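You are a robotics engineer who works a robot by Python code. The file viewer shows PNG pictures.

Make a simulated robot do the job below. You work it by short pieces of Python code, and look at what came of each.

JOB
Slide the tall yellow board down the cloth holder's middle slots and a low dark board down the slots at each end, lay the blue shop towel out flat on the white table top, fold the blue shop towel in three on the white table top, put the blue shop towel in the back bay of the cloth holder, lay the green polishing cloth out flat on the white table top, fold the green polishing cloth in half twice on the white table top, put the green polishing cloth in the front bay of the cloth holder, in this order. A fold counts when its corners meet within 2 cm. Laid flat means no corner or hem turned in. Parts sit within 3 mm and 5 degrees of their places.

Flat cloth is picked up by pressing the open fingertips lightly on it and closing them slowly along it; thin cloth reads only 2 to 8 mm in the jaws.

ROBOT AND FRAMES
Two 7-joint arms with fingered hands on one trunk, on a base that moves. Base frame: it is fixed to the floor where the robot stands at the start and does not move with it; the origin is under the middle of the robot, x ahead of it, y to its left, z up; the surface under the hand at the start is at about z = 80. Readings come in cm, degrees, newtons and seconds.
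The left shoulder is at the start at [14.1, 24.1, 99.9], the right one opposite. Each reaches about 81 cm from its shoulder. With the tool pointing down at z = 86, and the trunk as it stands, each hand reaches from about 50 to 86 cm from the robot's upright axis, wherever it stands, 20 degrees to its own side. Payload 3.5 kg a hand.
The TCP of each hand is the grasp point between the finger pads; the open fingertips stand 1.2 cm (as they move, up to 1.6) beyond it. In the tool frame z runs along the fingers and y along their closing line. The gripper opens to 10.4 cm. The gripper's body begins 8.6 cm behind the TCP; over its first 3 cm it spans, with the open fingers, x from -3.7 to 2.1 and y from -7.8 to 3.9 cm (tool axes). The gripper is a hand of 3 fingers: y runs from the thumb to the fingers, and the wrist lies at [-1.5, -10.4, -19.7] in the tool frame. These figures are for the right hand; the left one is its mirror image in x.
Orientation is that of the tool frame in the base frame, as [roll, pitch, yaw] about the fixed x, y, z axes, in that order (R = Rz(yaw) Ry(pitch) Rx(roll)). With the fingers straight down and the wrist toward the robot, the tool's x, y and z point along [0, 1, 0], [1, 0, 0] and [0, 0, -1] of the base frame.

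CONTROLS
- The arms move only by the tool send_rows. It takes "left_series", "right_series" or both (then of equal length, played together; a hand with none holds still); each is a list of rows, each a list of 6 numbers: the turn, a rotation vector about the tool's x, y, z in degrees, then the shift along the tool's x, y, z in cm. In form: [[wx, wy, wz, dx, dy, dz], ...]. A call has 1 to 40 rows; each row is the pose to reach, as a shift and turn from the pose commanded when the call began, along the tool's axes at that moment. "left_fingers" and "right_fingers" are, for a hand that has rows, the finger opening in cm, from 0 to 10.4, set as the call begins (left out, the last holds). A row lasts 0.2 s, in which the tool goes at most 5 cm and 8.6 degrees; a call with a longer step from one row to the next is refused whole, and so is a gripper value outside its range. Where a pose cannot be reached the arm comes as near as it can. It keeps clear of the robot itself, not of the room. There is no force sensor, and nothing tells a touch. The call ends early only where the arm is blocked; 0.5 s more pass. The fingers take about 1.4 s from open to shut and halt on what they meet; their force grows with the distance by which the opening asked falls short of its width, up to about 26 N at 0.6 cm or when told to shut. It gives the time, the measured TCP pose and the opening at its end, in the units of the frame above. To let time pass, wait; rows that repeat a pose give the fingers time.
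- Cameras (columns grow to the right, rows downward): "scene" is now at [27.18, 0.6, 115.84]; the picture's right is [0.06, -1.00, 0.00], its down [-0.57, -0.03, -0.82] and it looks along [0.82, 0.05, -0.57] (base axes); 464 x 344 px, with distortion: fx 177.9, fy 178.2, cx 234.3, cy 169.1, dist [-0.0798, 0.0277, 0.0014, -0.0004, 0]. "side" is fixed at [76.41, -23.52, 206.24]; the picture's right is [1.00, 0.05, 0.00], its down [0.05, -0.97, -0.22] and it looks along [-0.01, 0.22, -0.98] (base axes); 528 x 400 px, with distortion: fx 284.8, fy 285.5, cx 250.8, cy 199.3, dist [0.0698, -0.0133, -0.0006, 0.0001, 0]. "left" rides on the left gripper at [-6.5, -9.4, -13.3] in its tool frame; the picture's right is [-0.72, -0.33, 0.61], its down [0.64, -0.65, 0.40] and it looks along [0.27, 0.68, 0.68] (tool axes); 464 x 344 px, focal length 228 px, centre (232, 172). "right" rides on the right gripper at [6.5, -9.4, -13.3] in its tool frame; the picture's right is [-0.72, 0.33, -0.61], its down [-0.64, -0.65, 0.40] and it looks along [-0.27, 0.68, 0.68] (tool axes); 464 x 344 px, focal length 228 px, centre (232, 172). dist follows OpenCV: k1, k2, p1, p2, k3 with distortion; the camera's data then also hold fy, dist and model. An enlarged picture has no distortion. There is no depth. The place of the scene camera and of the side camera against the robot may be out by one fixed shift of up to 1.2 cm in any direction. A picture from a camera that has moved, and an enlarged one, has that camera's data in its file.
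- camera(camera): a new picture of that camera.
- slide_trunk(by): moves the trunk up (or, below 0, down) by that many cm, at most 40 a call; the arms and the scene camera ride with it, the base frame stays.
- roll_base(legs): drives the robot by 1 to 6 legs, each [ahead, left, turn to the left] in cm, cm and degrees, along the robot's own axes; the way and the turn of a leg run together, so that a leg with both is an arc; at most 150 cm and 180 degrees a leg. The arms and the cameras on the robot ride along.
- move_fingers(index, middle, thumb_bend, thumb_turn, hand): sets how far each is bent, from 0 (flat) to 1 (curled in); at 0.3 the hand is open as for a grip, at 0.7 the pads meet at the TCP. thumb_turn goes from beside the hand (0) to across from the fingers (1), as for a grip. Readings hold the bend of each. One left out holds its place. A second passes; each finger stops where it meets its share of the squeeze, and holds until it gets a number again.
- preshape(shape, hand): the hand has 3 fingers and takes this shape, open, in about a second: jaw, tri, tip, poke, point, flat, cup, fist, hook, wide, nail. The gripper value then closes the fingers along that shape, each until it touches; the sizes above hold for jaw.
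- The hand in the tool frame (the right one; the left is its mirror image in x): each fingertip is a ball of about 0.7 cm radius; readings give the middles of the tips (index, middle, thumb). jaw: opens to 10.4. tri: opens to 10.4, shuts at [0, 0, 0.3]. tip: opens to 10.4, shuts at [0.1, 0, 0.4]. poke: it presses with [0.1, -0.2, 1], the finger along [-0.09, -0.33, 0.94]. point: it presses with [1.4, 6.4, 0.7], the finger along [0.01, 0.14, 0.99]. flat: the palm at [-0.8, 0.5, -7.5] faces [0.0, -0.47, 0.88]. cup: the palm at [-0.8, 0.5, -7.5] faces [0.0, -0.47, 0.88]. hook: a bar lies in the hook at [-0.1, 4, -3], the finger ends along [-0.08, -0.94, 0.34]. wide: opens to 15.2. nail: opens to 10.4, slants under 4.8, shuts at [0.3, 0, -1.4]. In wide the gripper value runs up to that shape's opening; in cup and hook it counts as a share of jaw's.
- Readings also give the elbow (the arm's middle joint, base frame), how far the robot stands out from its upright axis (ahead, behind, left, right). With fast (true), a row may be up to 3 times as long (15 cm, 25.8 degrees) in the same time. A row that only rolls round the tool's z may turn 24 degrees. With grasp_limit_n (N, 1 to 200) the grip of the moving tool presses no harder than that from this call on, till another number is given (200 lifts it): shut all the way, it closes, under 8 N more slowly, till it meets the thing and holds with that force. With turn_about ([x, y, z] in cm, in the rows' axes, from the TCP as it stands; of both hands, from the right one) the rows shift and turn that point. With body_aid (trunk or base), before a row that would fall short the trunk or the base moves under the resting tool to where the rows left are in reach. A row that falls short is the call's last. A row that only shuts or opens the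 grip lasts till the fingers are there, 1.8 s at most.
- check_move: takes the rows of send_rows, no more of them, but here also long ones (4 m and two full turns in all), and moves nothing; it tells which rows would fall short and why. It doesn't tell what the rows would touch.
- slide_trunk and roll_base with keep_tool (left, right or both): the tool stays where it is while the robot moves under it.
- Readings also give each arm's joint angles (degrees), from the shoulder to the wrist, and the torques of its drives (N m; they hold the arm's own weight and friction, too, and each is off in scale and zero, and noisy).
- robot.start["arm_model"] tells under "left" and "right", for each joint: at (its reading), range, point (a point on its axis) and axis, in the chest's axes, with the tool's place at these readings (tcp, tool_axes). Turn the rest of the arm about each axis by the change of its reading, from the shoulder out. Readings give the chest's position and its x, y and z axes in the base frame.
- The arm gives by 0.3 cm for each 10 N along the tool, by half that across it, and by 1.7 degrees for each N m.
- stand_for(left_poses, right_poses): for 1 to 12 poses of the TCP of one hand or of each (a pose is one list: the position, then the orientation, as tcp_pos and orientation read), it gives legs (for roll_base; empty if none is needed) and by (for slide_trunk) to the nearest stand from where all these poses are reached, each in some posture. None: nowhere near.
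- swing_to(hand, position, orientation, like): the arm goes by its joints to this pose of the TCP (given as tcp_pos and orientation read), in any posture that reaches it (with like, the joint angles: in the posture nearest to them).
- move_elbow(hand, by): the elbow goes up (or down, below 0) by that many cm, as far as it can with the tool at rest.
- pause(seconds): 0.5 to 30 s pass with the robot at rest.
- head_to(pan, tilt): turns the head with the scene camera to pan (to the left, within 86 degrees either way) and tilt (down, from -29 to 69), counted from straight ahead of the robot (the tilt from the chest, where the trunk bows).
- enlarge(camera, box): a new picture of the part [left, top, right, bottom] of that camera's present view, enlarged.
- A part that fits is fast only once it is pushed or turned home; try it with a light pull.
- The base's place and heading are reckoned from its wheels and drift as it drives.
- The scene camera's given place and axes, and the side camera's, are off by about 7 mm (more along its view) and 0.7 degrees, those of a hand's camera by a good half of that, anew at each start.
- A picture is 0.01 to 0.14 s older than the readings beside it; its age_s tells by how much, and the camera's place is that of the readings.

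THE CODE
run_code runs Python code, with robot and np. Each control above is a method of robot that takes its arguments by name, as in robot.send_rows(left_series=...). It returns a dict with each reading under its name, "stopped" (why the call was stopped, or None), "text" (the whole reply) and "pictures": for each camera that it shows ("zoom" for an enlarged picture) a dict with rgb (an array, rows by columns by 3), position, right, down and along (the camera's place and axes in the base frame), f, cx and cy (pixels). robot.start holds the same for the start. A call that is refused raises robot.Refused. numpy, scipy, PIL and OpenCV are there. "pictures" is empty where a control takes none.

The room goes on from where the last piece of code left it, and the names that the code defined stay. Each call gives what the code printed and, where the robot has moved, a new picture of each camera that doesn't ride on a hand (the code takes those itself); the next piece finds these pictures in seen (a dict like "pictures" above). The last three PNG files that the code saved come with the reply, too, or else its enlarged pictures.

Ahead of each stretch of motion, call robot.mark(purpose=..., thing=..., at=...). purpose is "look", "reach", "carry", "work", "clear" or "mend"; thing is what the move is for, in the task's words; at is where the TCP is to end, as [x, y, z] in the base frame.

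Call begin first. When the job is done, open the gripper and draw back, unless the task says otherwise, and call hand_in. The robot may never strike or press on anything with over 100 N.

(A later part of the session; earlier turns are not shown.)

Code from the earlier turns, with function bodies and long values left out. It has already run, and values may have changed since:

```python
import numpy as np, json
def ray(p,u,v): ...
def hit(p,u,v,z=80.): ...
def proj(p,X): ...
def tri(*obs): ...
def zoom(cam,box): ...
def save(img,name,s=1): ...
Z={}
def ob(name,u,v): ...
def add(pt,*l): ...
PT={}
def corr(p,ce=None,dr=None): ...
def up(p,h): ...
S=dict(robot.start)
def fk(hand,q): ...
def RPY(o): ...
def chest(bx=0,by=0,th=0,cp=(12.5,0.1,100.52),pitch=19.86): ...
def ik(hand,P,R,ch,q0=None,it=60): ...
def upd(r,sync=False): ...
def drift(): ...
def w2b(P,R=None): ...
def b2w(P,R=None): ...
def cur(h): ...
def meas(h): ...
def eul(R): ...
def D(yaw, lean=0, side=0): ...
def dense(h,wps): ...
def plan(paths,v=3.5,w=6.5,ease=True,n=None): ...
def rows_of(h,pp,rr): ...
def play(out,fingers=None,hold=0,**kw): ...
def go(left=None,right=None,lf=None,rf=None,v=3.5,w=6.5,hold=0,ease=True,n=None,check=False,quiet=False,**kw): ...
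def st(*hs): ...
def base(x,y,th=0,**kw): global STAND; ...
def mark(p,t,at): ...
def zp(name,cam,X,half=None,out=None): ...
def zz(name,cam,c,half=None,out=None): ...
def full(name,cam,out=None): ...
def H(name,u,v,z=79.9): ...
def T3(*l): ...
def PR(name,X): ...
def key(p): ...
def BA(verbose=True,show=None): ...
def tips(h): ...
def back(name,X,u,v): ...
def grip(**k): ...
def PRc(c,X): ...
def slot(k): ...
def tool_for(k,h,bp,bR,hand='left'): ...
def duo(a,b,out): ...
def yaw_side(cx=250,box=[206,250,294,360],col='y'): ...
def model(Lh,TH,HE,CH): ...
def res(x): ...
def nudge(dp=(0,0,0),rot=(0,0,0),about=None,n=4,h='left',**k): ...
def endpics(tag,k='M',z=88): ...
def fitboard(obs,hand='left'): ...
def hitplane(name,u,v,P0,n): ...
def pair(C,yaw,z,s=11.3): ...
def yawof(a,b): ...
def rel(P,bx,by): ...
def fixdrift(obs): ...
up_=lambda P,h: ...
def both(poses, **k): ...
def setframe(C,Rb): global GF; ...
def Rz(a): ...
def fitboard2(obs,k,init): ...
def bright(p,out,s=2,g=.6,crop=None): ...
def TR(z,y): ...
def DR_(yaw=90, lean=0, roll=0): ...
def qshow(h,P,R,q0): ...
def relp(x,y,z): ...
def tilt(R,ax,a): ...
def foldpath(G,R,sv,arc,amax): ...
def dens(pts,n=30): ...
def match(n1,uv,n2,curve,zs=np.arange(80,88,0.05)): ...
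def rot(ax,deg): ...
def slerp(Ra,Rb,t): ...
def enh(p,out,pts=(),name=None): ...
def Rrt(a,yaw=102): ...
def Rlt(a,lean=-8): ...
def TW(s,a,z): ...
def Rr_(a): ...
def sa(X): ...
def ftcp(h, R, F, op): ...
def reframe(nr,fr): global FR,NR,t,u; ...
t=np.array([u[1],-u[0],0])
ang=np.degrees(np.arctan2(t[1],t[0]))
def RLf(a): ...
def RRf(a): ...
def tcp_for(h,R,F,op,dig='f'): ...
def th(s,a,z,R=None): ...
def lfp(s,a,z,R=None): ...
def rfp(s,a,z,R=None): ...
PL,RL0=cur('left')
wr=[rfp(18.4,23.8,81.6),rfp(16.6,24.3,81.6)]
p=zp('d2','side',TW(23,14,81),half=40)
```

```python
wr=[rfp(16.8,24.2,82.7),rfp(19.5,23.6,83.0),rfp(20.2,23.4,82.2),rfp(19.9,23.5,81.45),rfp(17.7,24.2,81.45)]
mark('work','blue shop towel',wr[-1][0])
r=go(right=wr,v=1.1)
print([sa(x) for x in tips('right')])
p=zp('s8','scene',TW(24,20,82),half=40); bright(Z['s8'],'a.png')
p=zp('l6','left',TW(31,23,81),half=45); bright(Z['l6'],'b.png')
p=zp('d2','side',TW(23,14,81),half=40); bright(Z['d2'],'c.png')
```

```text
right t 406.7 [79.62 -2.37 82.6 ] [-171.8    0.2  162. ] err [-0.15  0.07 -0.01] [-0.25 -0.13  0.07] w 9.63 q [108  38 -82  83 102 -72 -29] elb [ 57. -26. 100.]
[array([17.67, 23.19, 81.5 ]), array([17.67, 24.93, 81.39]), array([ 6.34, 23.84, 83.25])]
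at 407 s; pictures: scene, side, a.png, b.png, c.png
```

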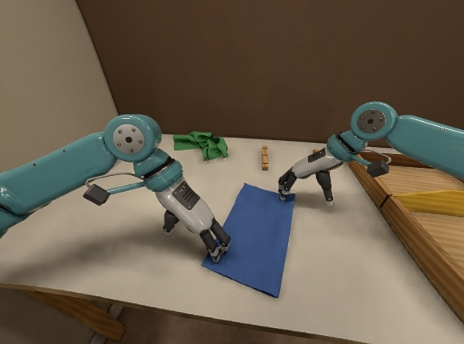

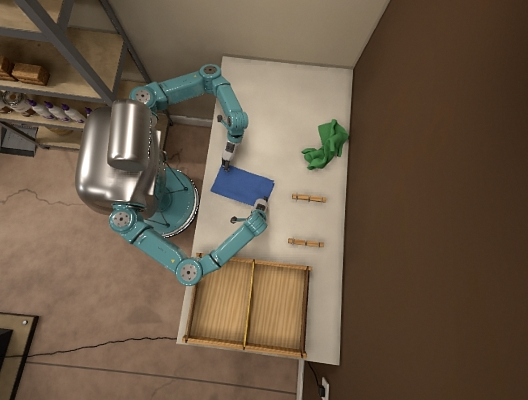

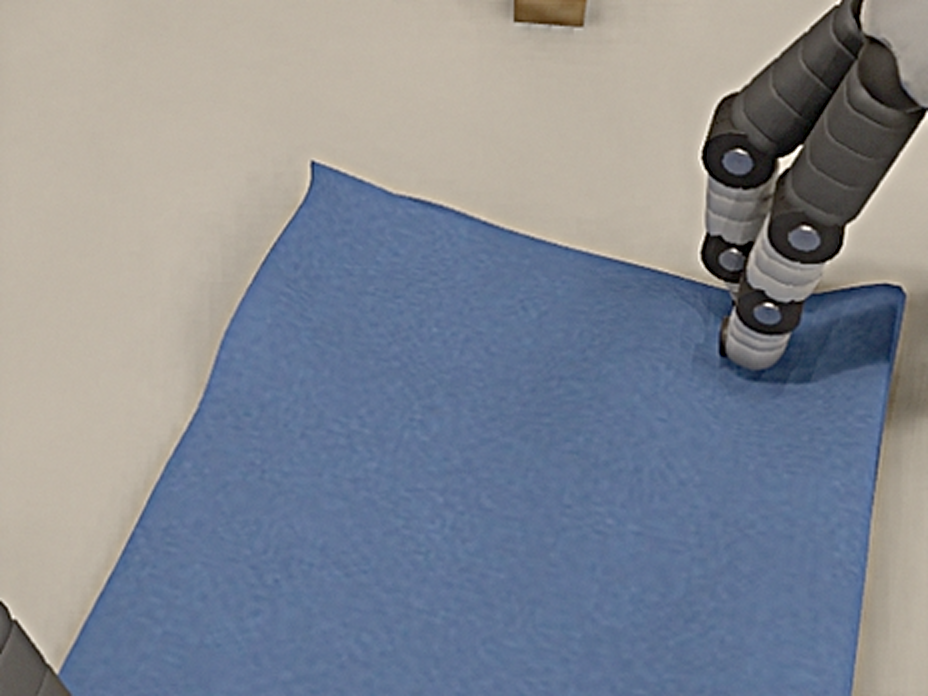

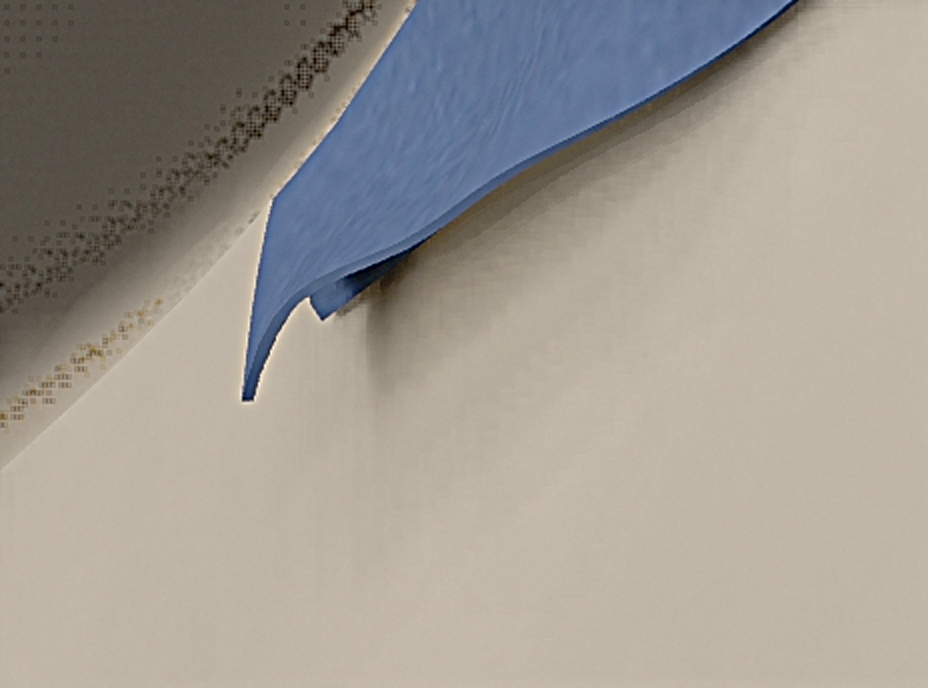

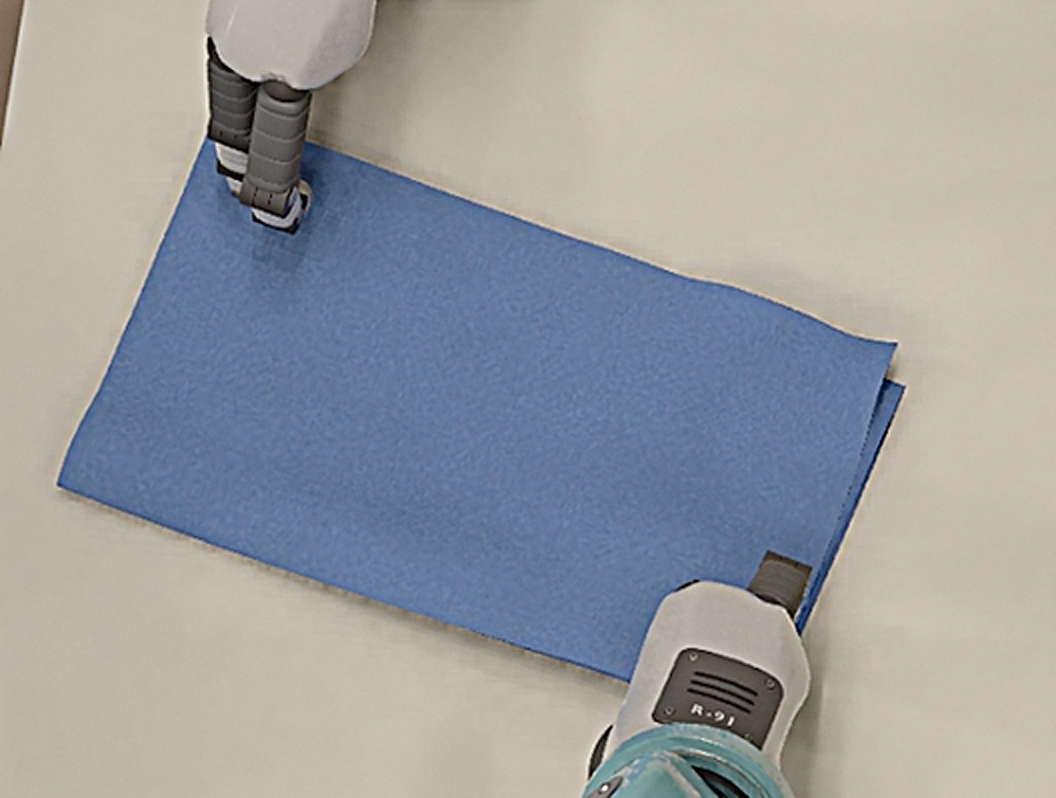

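```python
RQ2=rot(t,-2.5)@D(180+ang)
wr=[rfp(18.2,24.0,82.8),rfp(25,23.7,83.8,RQ2),rfp(27.8,23.6,83.0,RQ2),rfp(27.8,23.6,81.1,RQ2)]
wr2=[rfp(26.9,24.3,81.1,RQ2)]
mark('work','blue shop towel',wr2[-1][0])
r=go(right=wr,v=1.8)
r=go(right=wr2,v=0.5,ease=False)
print([sa(x) for x in tips('right')])
p=zp('s8','scene',TW(24,20,82),half=40); bright(Z['s8'],'a.png')
p=zp('l6','left',TW(31,23,81),half=45); bright(Z['l6'],'b.png')
p=zp('d2','side',TW(23,14,81),half=40); bright(Z['d2'],'c.png')
```

```text
right t 408.9 [82.43  7.28 81.84] [-177.1   -0.1  161.9] err [0.13 0.02 0.12] [-0.35  0.22 -0.03] w 9.63 q [106  24 -81  73 100 -66 -27] elb [ 60. -19.  99.]
right t 409.8 [82.7   6.2  81.72] [-177.1   -0.1  161.9] err [0.01 0.01 0.  ] [-0.35  0.22 -0.03] w 9.54 q [106  26 -80  72 100 -66 -28] elb [ 59. -20.  99.]
[array([26.85, 23.47, 81.14]), array([26.89, 25.17, 81.06]), array([15.4 , 24.1 , 81.84])]
at 410 s; pictures: scene, side, a.png, b.png, c.png
```

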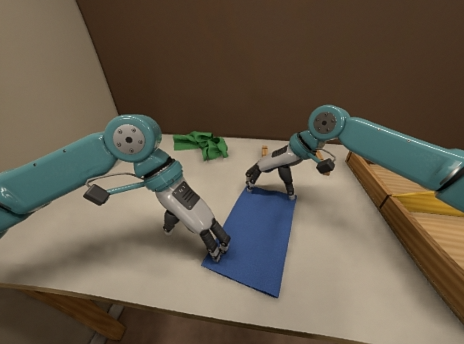

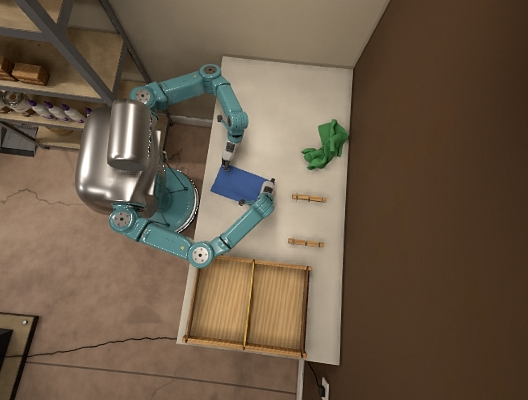

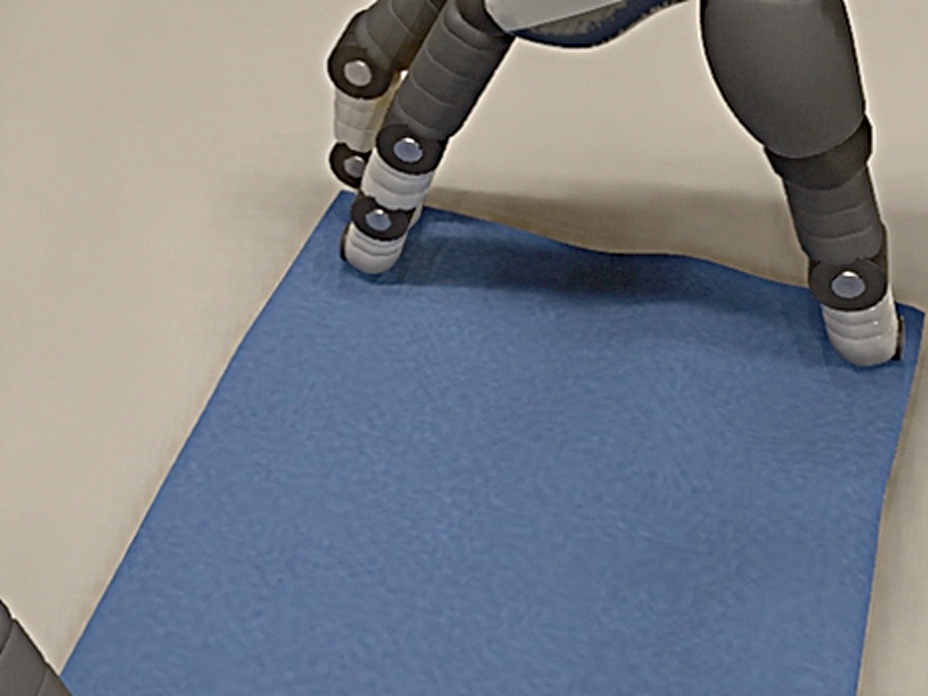

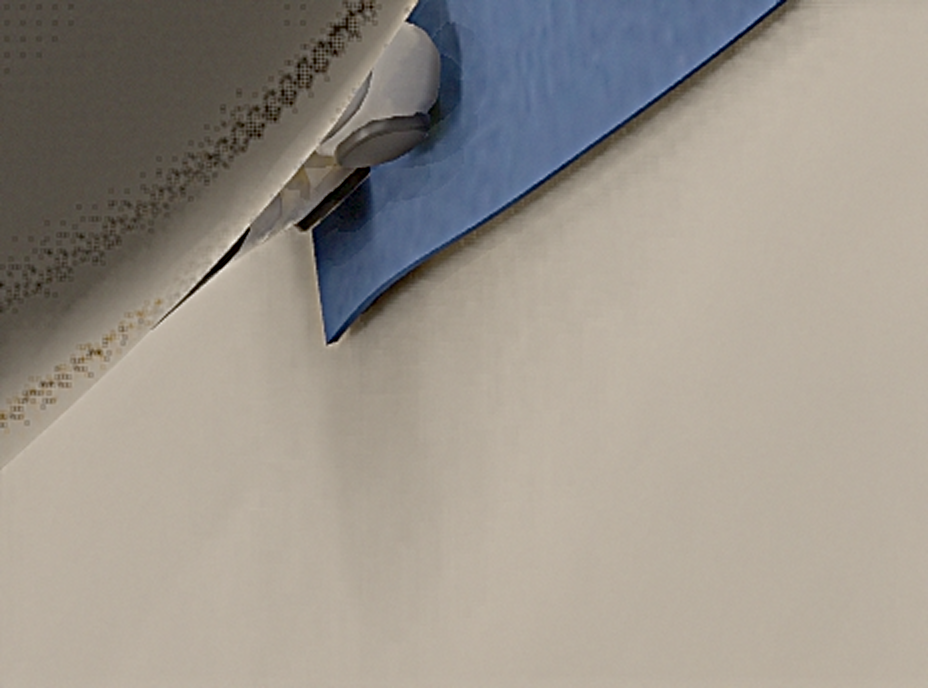

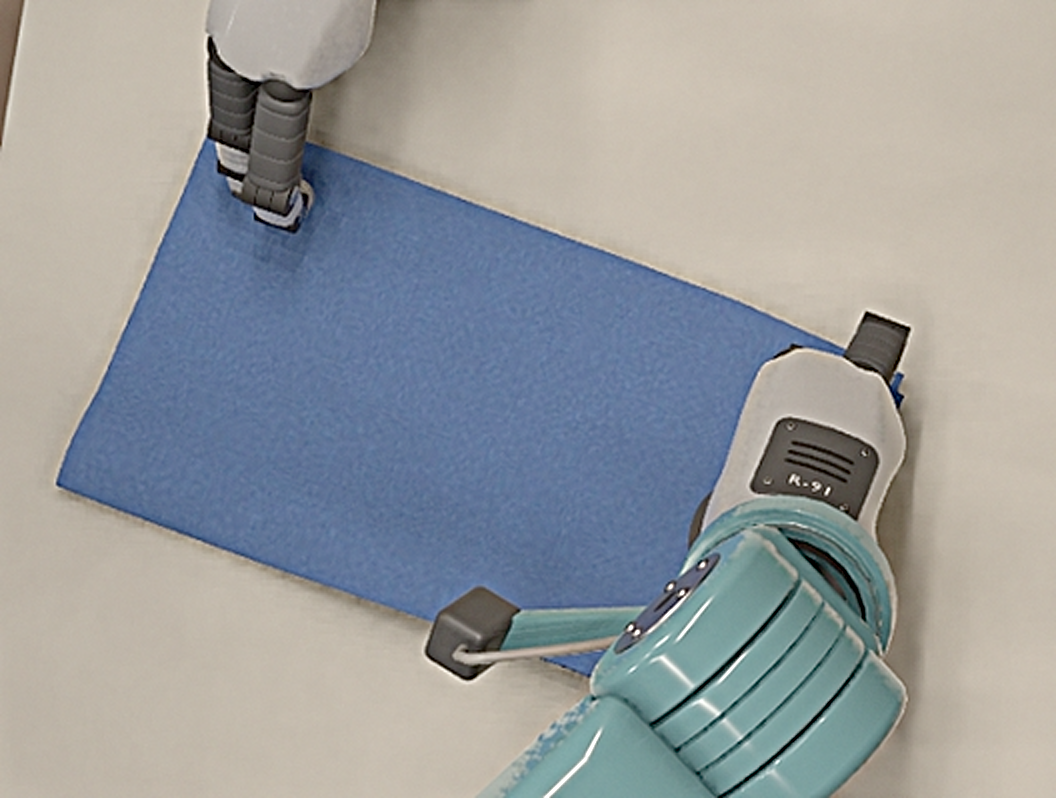

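```python
print(PT)
print(S['robot x, y, heading'], b2w(np.array([*S['robot x, y, heading'][:2],0])) if 'b2w' in globals() else None)
Cb=TW(21.4,12.9,80); print('centre',Cb)
def edge_x(y): return 53.4+0.0665*y
def tryrel(bx,by,left=None,right=None):
    b0=b2w(np.array([*S['robot x, y, heading'][:2],0])); d=np.array([b0[0]-bx,b0[1]-by,0])
    f=lambda w:None if w is None else [(np.array(p,float)+d,R) for p,R in w]
    return go(left=f(left),right=f(right),check=True)
```

```text
{'D1L': array([64.05, 39.29, 84.52]), 'D1R': array([56.65,  8.43, 84.51]), 'D2L': array([72.94, 39.08, 84.51]), 'D2R': array([71.57,  7.33, 84.5 ]), 'HB': array([ 54.85, -20.31,  80.07]), 'K1': array([94.98,  7.72, 80.07]), 'K2': array([94.87,  5.76, 80.07]), 'LB': array([100.86, -23.88,  85.47]), 'LF': array([ 56.58, -20.75,  85.47]), 'LM': array([ 78.72, -22.32,  85.47]), 'RB': array([ 98.56, -56.61,  85.48]), 'RF': array([ 54.27, -53.48,  85.47]), 'RM': array([ 76.42, -55.05,  85.47]), 'YL': array([88.43, 37.18, 84.49]), 'YR': array([83.31,  5.79, 84.51])}
[16.82, 14.24, 0.8] [17.71 13.25  0.  ]
centre [72.14  9.82 80.  ]
at 410 s; pictures: none, as the robot has not moved
```

```python
yc=8.0; ex=edge_x(yc); ta=-3.8
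nrm=np.array([np.cos(np.radians(ta)),np.sin(np.radians(ta)),0]); tan_=np.array([-nrm[1],nrm[0],0])
E0=np.array([ex,yc,0])
def EW(d,l,z): return E0+nrm*d+tan_*l+[0,0,z]
for bx in (2,-3,-8):
    print('=== base',bx)
    c0=TW(19.8,12.9,81.3); c1=EW(5.4,0,81.3)
    wl=[(c0+[0,0,5],D(ang)),(c0,D(ang))]+[(c0+(c1-c0)*k,D(ang+104.3*k)) for k in (.25,.5,.75,1)]
    wl+=[(EW(1,6,86),D(80,20)),(EW(-1.3,9.3,80.4),D(76,38))]
    tryrel(bx,yc,left=wl)
    tryrel(bx,yc,right=[(EW(8,-20,92),D(130)),(EW(1,-10,86),D(100,20)),(EW(-1.3,-9.3,80.4),D(96,38))])
```

```text
=== base 2
check 37 left hand would fall short: row 8, 9, 10, 11, 12, 13, 34, 35, 36, 37 (row 8: the arm is stretched; short by 2.3 cm and 1.0 degrees; the last pose is in reach with the trunk moved by 5.0 cm; with body_aid the robot looks for a place from which the rows are in reach)
left fingertips at the last pose, as now bent (base frame): [[72.3, 22.7, 83.9], [72.7, 24.3, 83.8], [63.5, 25.4, 76.9]]
check 17 right hand would fall short: row 14, 15, 16, 17 (row 14: joint 4 at its end (1 is at the shoulder); short by 1.6 cm and 5.0 degrees; the last pose is in reach with the trunk moved by 5.0 cm; with body_aid the robot looks for a place from which the rows are in reach)
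right fingertips at the last pose, as now bent (base frame): [[71.5, 6.9, 83.7], [71.7, 5.2, 83.7], [62.5, 5.2, 76.7]]
=== base -3
check 38 left hand would fall short: row 7, 8, 9, 10, 11, 12, 13, 14, 15, 16, 17 (row 7: the arm is stretched; short by 1.6 cm and 0.0 degrees; another posture of the arm reaches the last pose; with body_aid the robot looks for a place from which the rows are in reach)
left fingertips at the last pose, as now bent (base frame): [[77.3, 22.8, 83.9], [77.7, 24.4, 83.8], [68.5, 25.4, 76.9]]
check 16 every row is in reach
right fingertips at the last pose, as now bent (base frame): [[76.5, 7.0, 83.7], [76.7, 5.3, 83.7], [67.5, 5.3, 76.7]]
=== base -8
check 40 left hand would fall short: row 7, 8, 9, 10, 11, 12, 13, 14, 15, 16, 17, 18, 19, 20, 21 (row 7: the arm is stretched; short by 2.0 cm and 0.0 degrees; another posture of the arm reaches the last pose; with body_aid the robot looks for a place from which the rows are in reach)
left fingertips at the last pose, as now bent (base frame): [[82.3, 22.9, 83.9], [82.7, 24.5, 83.8], [73.5, 25.5, 76.9]]
check 16 every row is in reach
right fingertips at the last pose, as now bent (base frame): [[81.5, 7.1, 83.7], [81.7, 5.4, 83.7], [72.5, 5.4, 76.7]]
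at 410 s; pictures: scene, side
```

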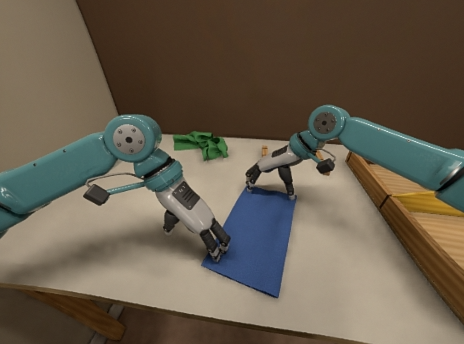

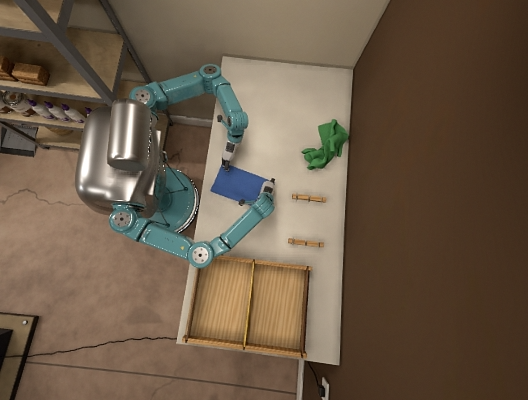

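```python
def short(r): return r['text'][:0]
import io,contextlib
def tr(bx,by,**k):
    with contextlib.redirect_stdout(io.StringIO()): r=tryrel(bx,by,**k)
    return r['text'].split('\n')[0][:170]
for bx,by,y0,ln in ((0,6,12,30),(1,4,8,30),(2,4,5,25),(0,2,15,32),(-2,2,25,35)):
    c0=TW(19.8,12.9,81.3); c1=EW(5.4,0,81.3)
    wl=[(c0+[0,0,5],D(y0)),(c0,D(y0))]+[(c0+(c1-c0)*k,D(y0+104.3*k)) for k in (.25,.5,.75,1)]
    print(bx,by,y0,ln,'|turn',tr(bx,by,left=wl))
    print('     pinchL',tr(bx,by,left=[(EW(3,8,88),D(76,10)),(EW(-1.6,9.3,80.0),D(76,ln))]))
    print('     pinchR',tr(bx,by,right=[(EW(8,-20,92),D(130)),(EW(1,-10,86),D(100,20)),(EW(-1.6,-9.3,80.0),D(98,ln))]))
```

```text
0 6 12 30 |turn left hand would fall short: row 9 (row 9: the arm is stretched; short by 0.8 cm and 2.0 degrees; another posture of the arm reaches the last pose; with body_aid the robot
     pinchL every row is in reach
     pinchR every row is in reach
1 4 8 30 |turn every row is in reach
     pinchL left hand would fall short: row 21, 22 (row 21: joint 4 at its end (1 is at the shoulder); short by 1.8 cm and 3.0 degrees; the last pose is in reach with the trunk moved
     pinchR every row is in reach
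2 4 5 25 |turn every row is in reach
     pinchL left hand would fall short: row 20, 21 (row 20: joint 4 at its end (1 is at the shoulder); short by 1.9 cm and 2.0 degrees; the last pose is in reach with the trunk moved
     pinchR every row is in reach
0 2 15 32 |turn every row is in reach
     pinchL left hand would fall short: row 21, 22 (row 21: joint 4 at its end (1 is at the shoulder); short by 1.4 cm and 2.0 degrees; the last pose is in reach with the trunk moved
     pinchR every row is in reach
-2 2 25 35 |turn every row is in reach
     pinchL every row is in reach
     pinchR every row is in reach
at 410 s; pictures: scene, side
```

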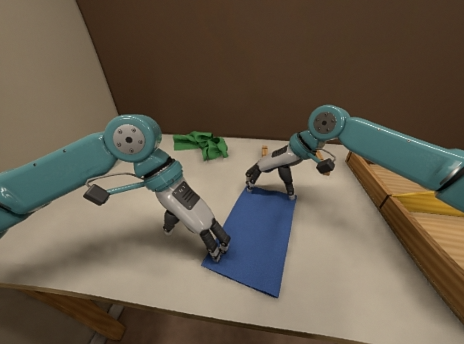

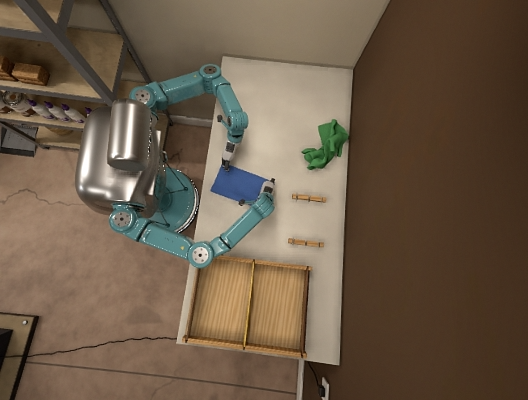

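```python
PL,RL0=cur('left'); PR_,RR0=cur('right')
mark('clear','blue shop towel',PL+[2,1,9])
r=go(left=[(PL+[0,0,2.5],RL0),(PL+[4,3,9],D(5))],right=[(PR_+[0,0,2.5],RR0),(PR_+[-3,-12,10],D(140))],v=2.6)
p=zp('d2','side',TW(22,13,81),half=40); bright(Z['d2'],'a.png')
p=zp('s7','scene',TW(22,10,81),half=70); bright(Z['s7'],'b.png')
p=full('r1','right'); bright(p,'c.png')
```

```text
left t 411.9 [70.19 26.4  91.35] [-179.9   -0.1    5.2] err [0.   0.08 0.39] [ 0.11 -0.09  0.2 ] w 9.46 q [102  44 -58 103 106 -83 -24] elb [54. 58. 98.]
right t 411.9 [79.53 -5.85 91.84] [-180.    0.  140.] err [-0.16 -0.04  0.12] [-0.  0.  0.] w 9.54 q [117  49 -78  93  99 -70  -5] elb [ 53. -30. 103.]
at 412 s; pictures: scene, side, a.png, b.png, c.png
```

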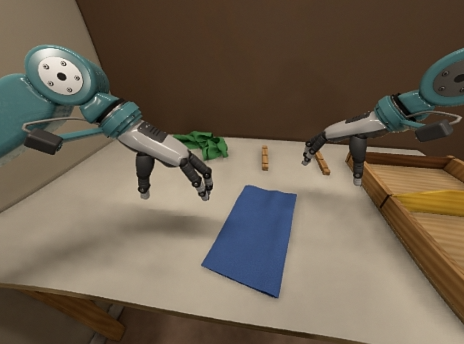

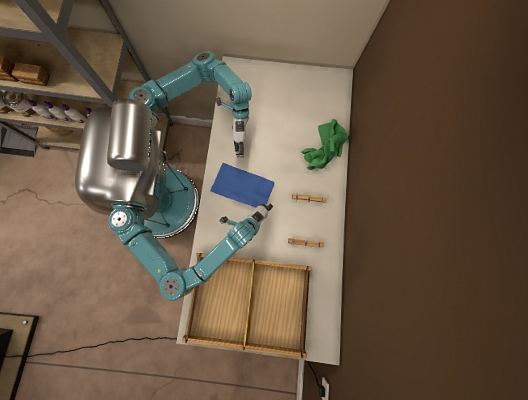

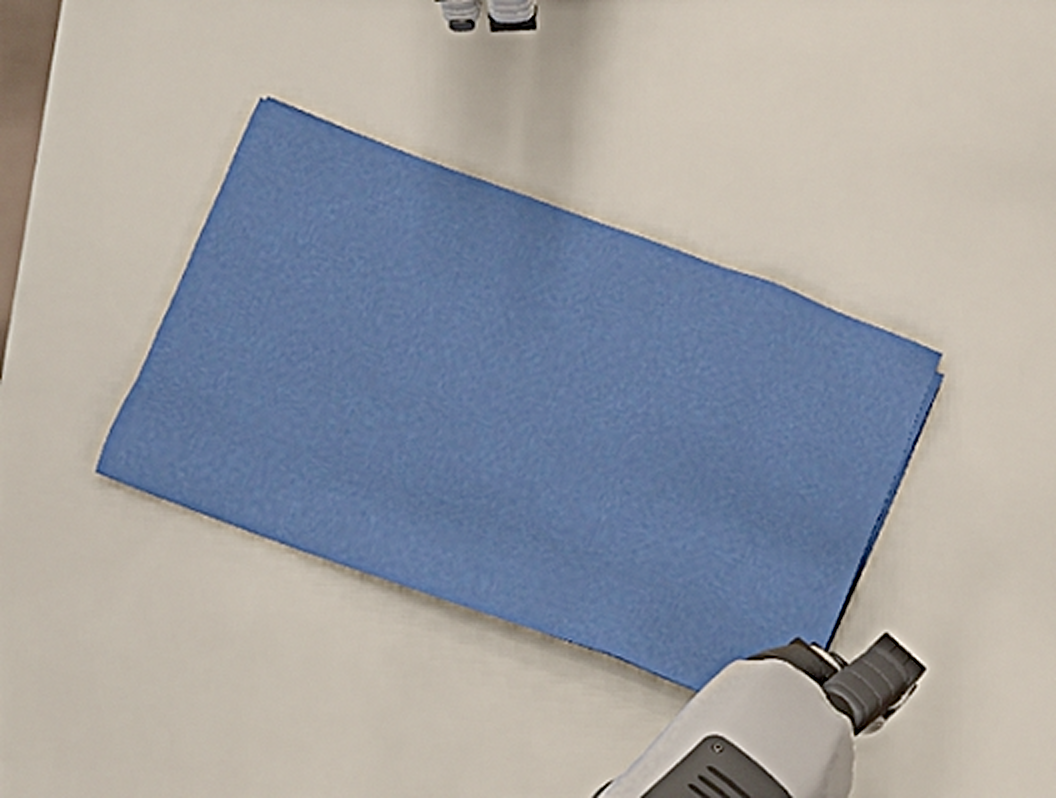

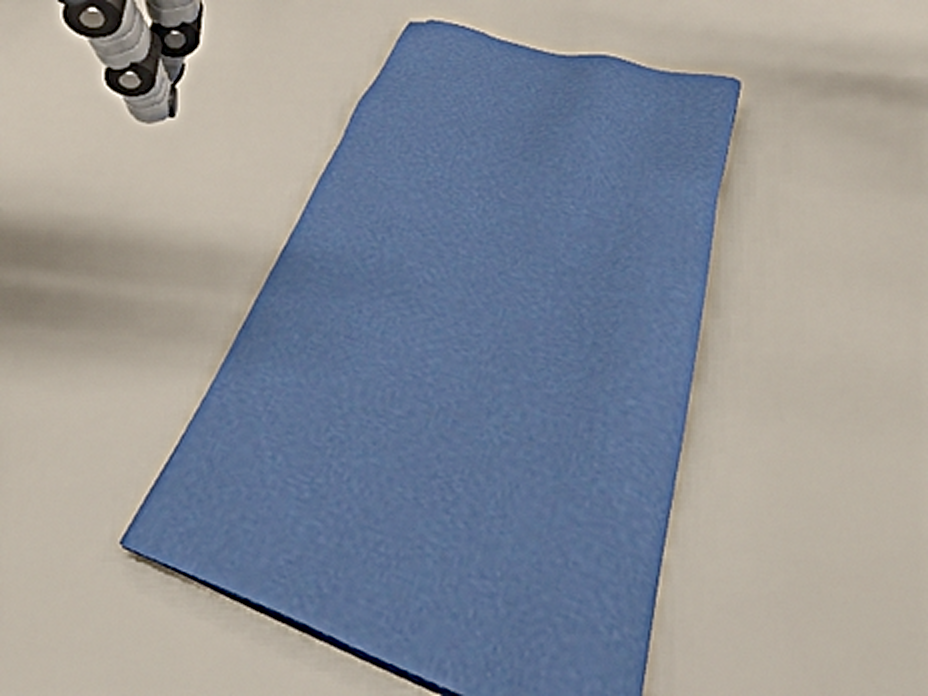

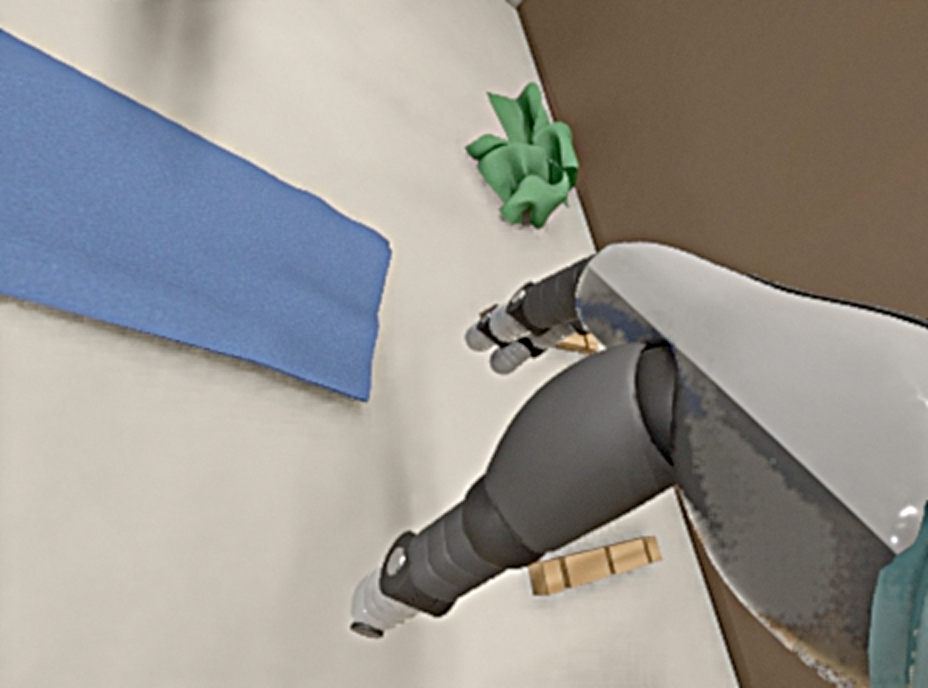

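```python
BC={k:H('d2',*uv,z) for k,uv,z in (('hn',(263,98),80.6),('hf',(941,354),80.7),('c1f',(943,374),80.3),('c2n',(96,470),80.7))}
print(BC)
p=zp('s9','scene',TW(18,0,80.6),half=22); bright(Z['s9'],'a.png')
p=zp('l5','left',TW(19,0,80.6),half=40); bright(Z['l5'],'b.png')
mark('reach','blue shop towel',TW(20,13,86))
base(-2,3,0)
p=zp('k1','scene',PT['LM'],half=60); bright(Z['k1'],'c.png')
print({k:PR('k1',PT[k]) for k in ('LF','LM','LB','K1')})
```

```text
{'hn': array([62.47, 21.09, 80.6 ]), 'hf': array([86.63, 12.86, 80.7 ]), 'c1f': array([86.75, 12.26, 80.3 ]), 'c2n': array([57.68,  7.27, 80.7 ])}
base [-3.29, 4.01, 0.2] chest [8.98, 4.09, 100.86]
{'LF': array([[647.33, 704.92]]), 'LM': array([[449.69, 354.05]]), 'LB': array([[345.29, 168.76]]), 'K1': array([[-193.84,  283.16]])}
at 414 s; pictures: scene, side, a.png, b.png, c.png
```

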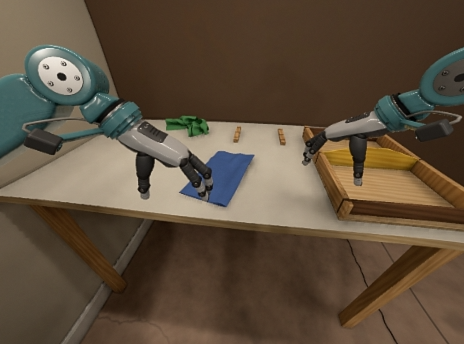

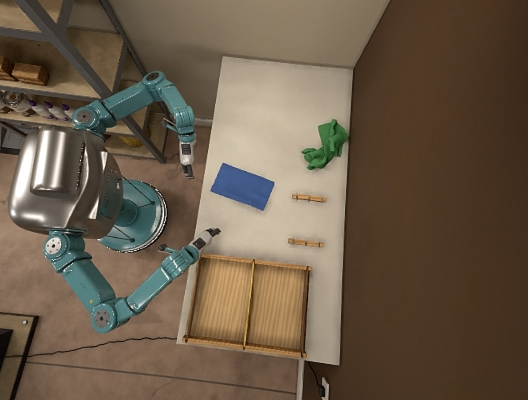

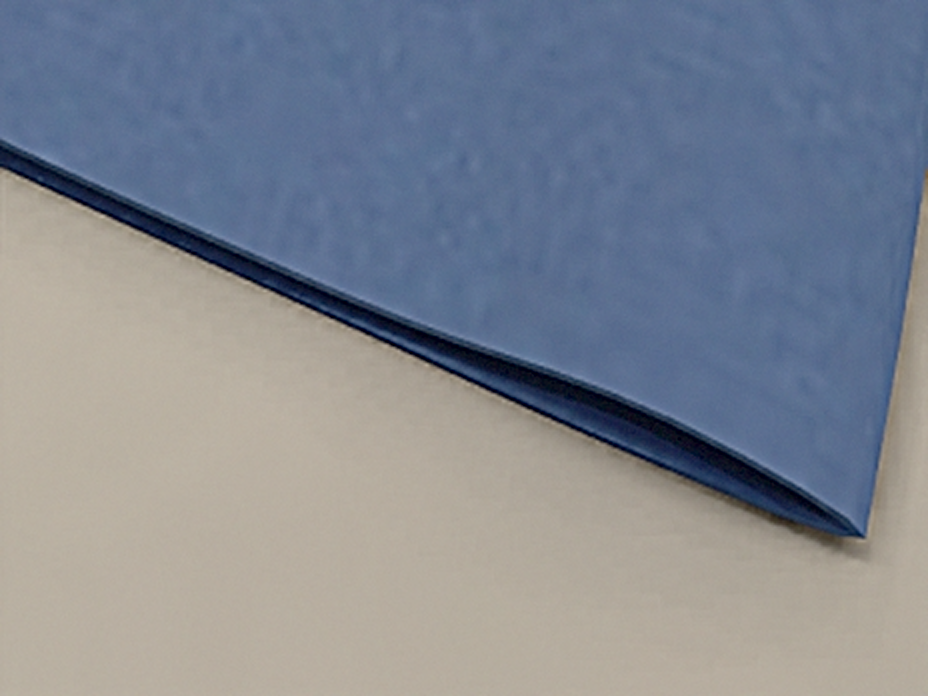

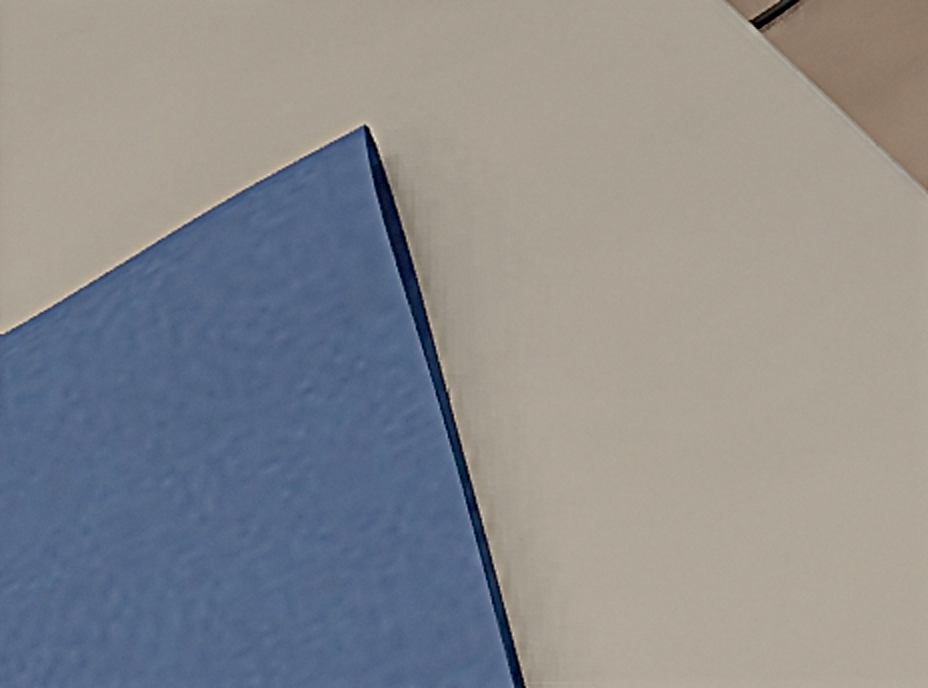

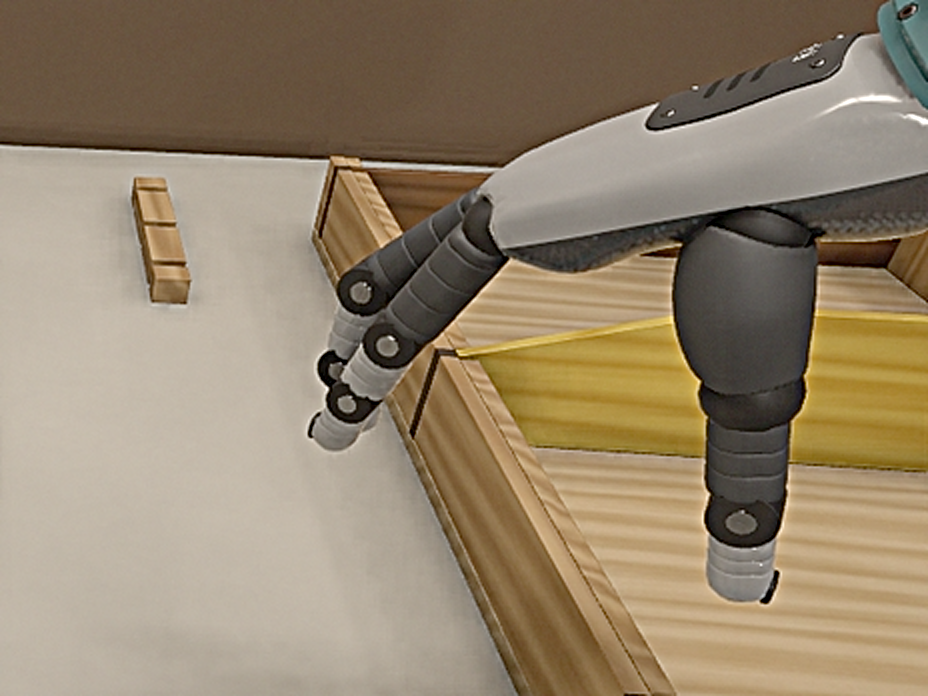

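```python
p=zp('k2','scene',PT['K1'],half=25); bright(Z['k2'],'a.png')
p=zp('k3','scene',PT['LF'],half=30); bright(Z['k3'],'b.png')
p=zp('k4','scene',EW(5,0,80),half=85); bright(Z['k4'],'c.png')
print(PR('k2',PT['K1']),PR('k2',PT['K2']),PR('k3',PT['LF']),PR('k3',PT['HB']),PR('k4',BC['c2n']),PR('k4',BC['hn']),PR('k4',BC['c1f']))
```

```text
[[470.8  347.93]] [[554.94 352.24]] [[450.55 352.53]] [[351.49 657.77]] [[471.23 348.78]] [[219.61 272.44]] [[437.98  56.95]]
at 414 s; pictures: a.png, b.png, c.png
```

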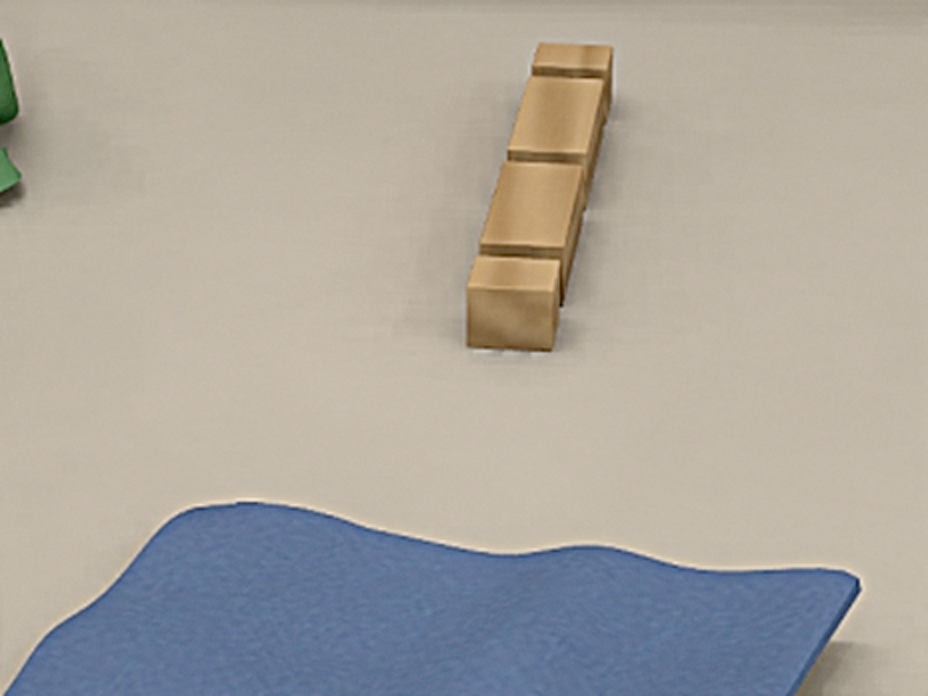

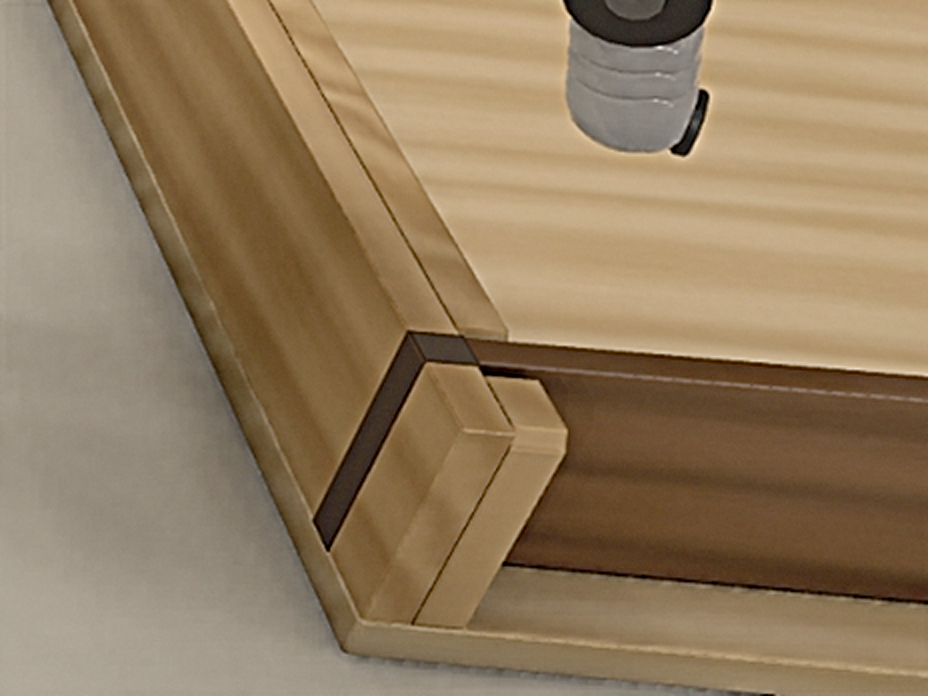

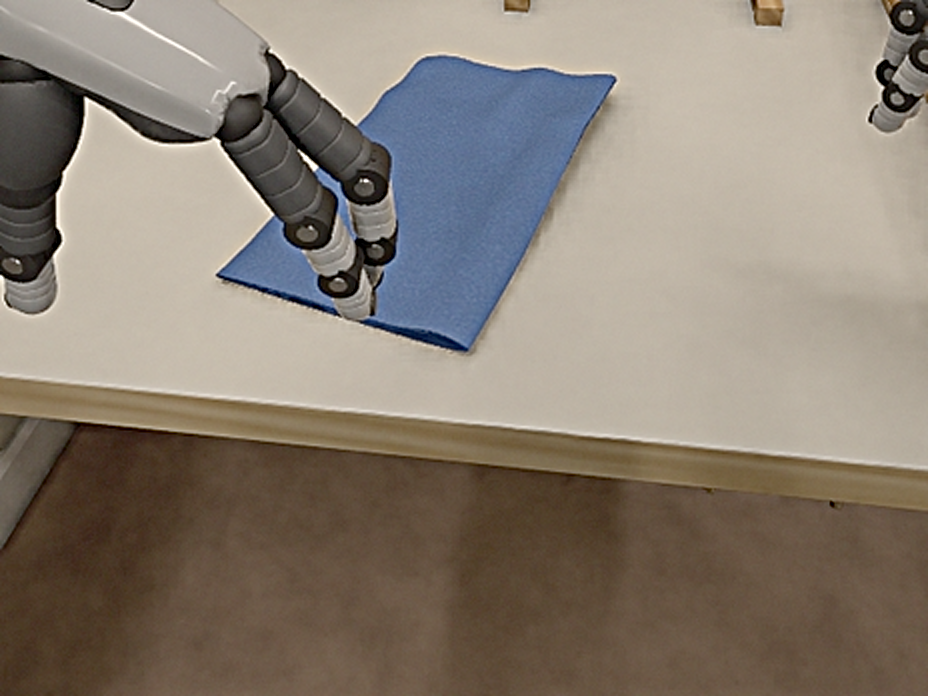

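```python
fixdrift([('K1','k2',467,347),('K2','k2',552,351),('LF','k3',445,348),('HB','k3',344,652),('LM','k1',447,353),('LB','k1',346,168)])
ee=[H('k4',*uv,80.06) for uv in ((0,376),(460,421),(928,468))]; print(ee,[round(float((e-E0)@nrm),2) for e in ee])
print('c2n',H('k4',469,350,80.6),'hn',H('k4',217,275,80.5),'c2f',H('k4',616,77,81))
hn=BC['hn'];hf=(BC['hf']+BC['c1f'])/2
tt=(hf-hn);tt[2]=0;tt/=np.linalg.norm(tt); uu=np.array([-tt[1],tt[0],0]); a0=np.degrees(np.arctan2(uu[1],uu[0])); dth=176.2-a0
hm=(hn+hf)/2; c0=hm-uu*8.2; c0[2]=81.15
print(a0,dth,c0,(c0-E0)@nrm,(c0-E0)@tan_)
y0=22
def Rp(yaw): return D(yaw,0.7)
print((Rp(0)@np.array([0,-4.8,0]))[2])
lc=-2.0
c1=EW(11.0,lc,81.15); c2=EW(8.2-3.4,lc,81.15)
w1=[(c0+[-8,2,6],Rp(y0-5)),(c0+[0,0,2.5],Rp(y0)),(c0,Rp(y0))]
w2=[(c0+(c1-c0)*k,Rp(y0+dth*k)) for k in (.25,.5,.75,1)]
r=go(left=w1+w2+[(c2,Rp(y0+dth))],check=True)
```

```text
drift [ 0.6  -1.65 -0.82] [ 0.8 -0.9 -0.1 -0.6 -1.2 -0.   1.3  0.8  0.4 -0.1 -2.5  0.1 -0.1 -0.1 -0. ]
[array([55.27, 29.52, 80.06]), array([53.79,  7.41, 80.06]), array([ 52.36, -13.  ,  80.06])] [-0.09, -0.1, -0.17]
c2n [57.6   7.32 80.6 ] hn [62.29 21.15 80.5 ] c2f [83.26 -0.77 81.  ]
70.6024986258718 105.59750137412819 [71.86  9.09 81.15] 17.814083185141786 2.274311591483316
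-0.058641604009187
check 31 every row is in reach
left fingertips at the last pose, as now bent (base frame): [[62.8, 10.4, 80.9], [61.7, 11.7, 80.8], [53.4, 3.7, 80.9]]
at 414 s; pictures: scene, side
```

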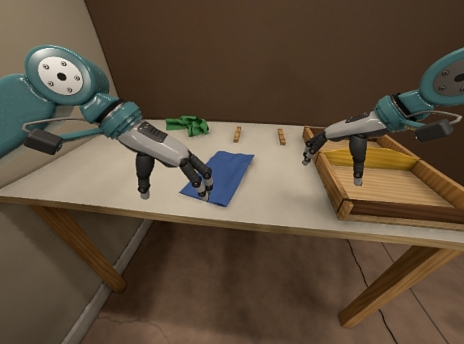

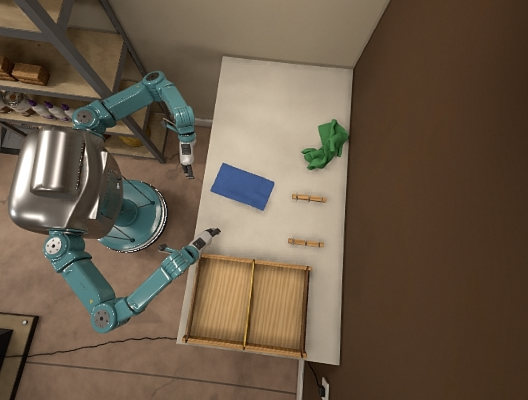

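```python
mark('reach','blue shop towel',c0)
r=go(left=w1,lf=8.0,v=3.2)
mark('carry','blue shop towel',c2)
r=go(left=w2[:2],w=5.5)
print([x.round(2) for x in tips('left')])
p=zp('d2','side',c0+(c1-c0)*.5,half=45); bright(Z['d2'],'a.png')
p=zp('s7','scene',c0+(c1-c0)*.5,half=65); bright(Z['s7'],'b.png')
```

```text
left t 416.4 [71.96  9.31 81.34] [179.2   -0.1   21.98] err [0.11 0.22 0.19] [-0.06 -0.13 -0.02] w 8.2 q [106   2 -62  21  92 -72 -54] elb [ 41.  27. 100.]
left t 419.5 [68.5   7.25 81.42] [179.1    0.2   74.28] err [0.19 0.07 0.27] [-0.25 -0.14 -0.52] w 6.61 q [104  18 -79  76  56 -69  45] elb [40. 35. 98.]
[array([72.13,  5.62, 81.11]), array([72.6 ,  7.24, 81.16]), array([64.65,  8.42, 81.07])]
at 420 s; pictures: scene, side, a.png, b.png
```

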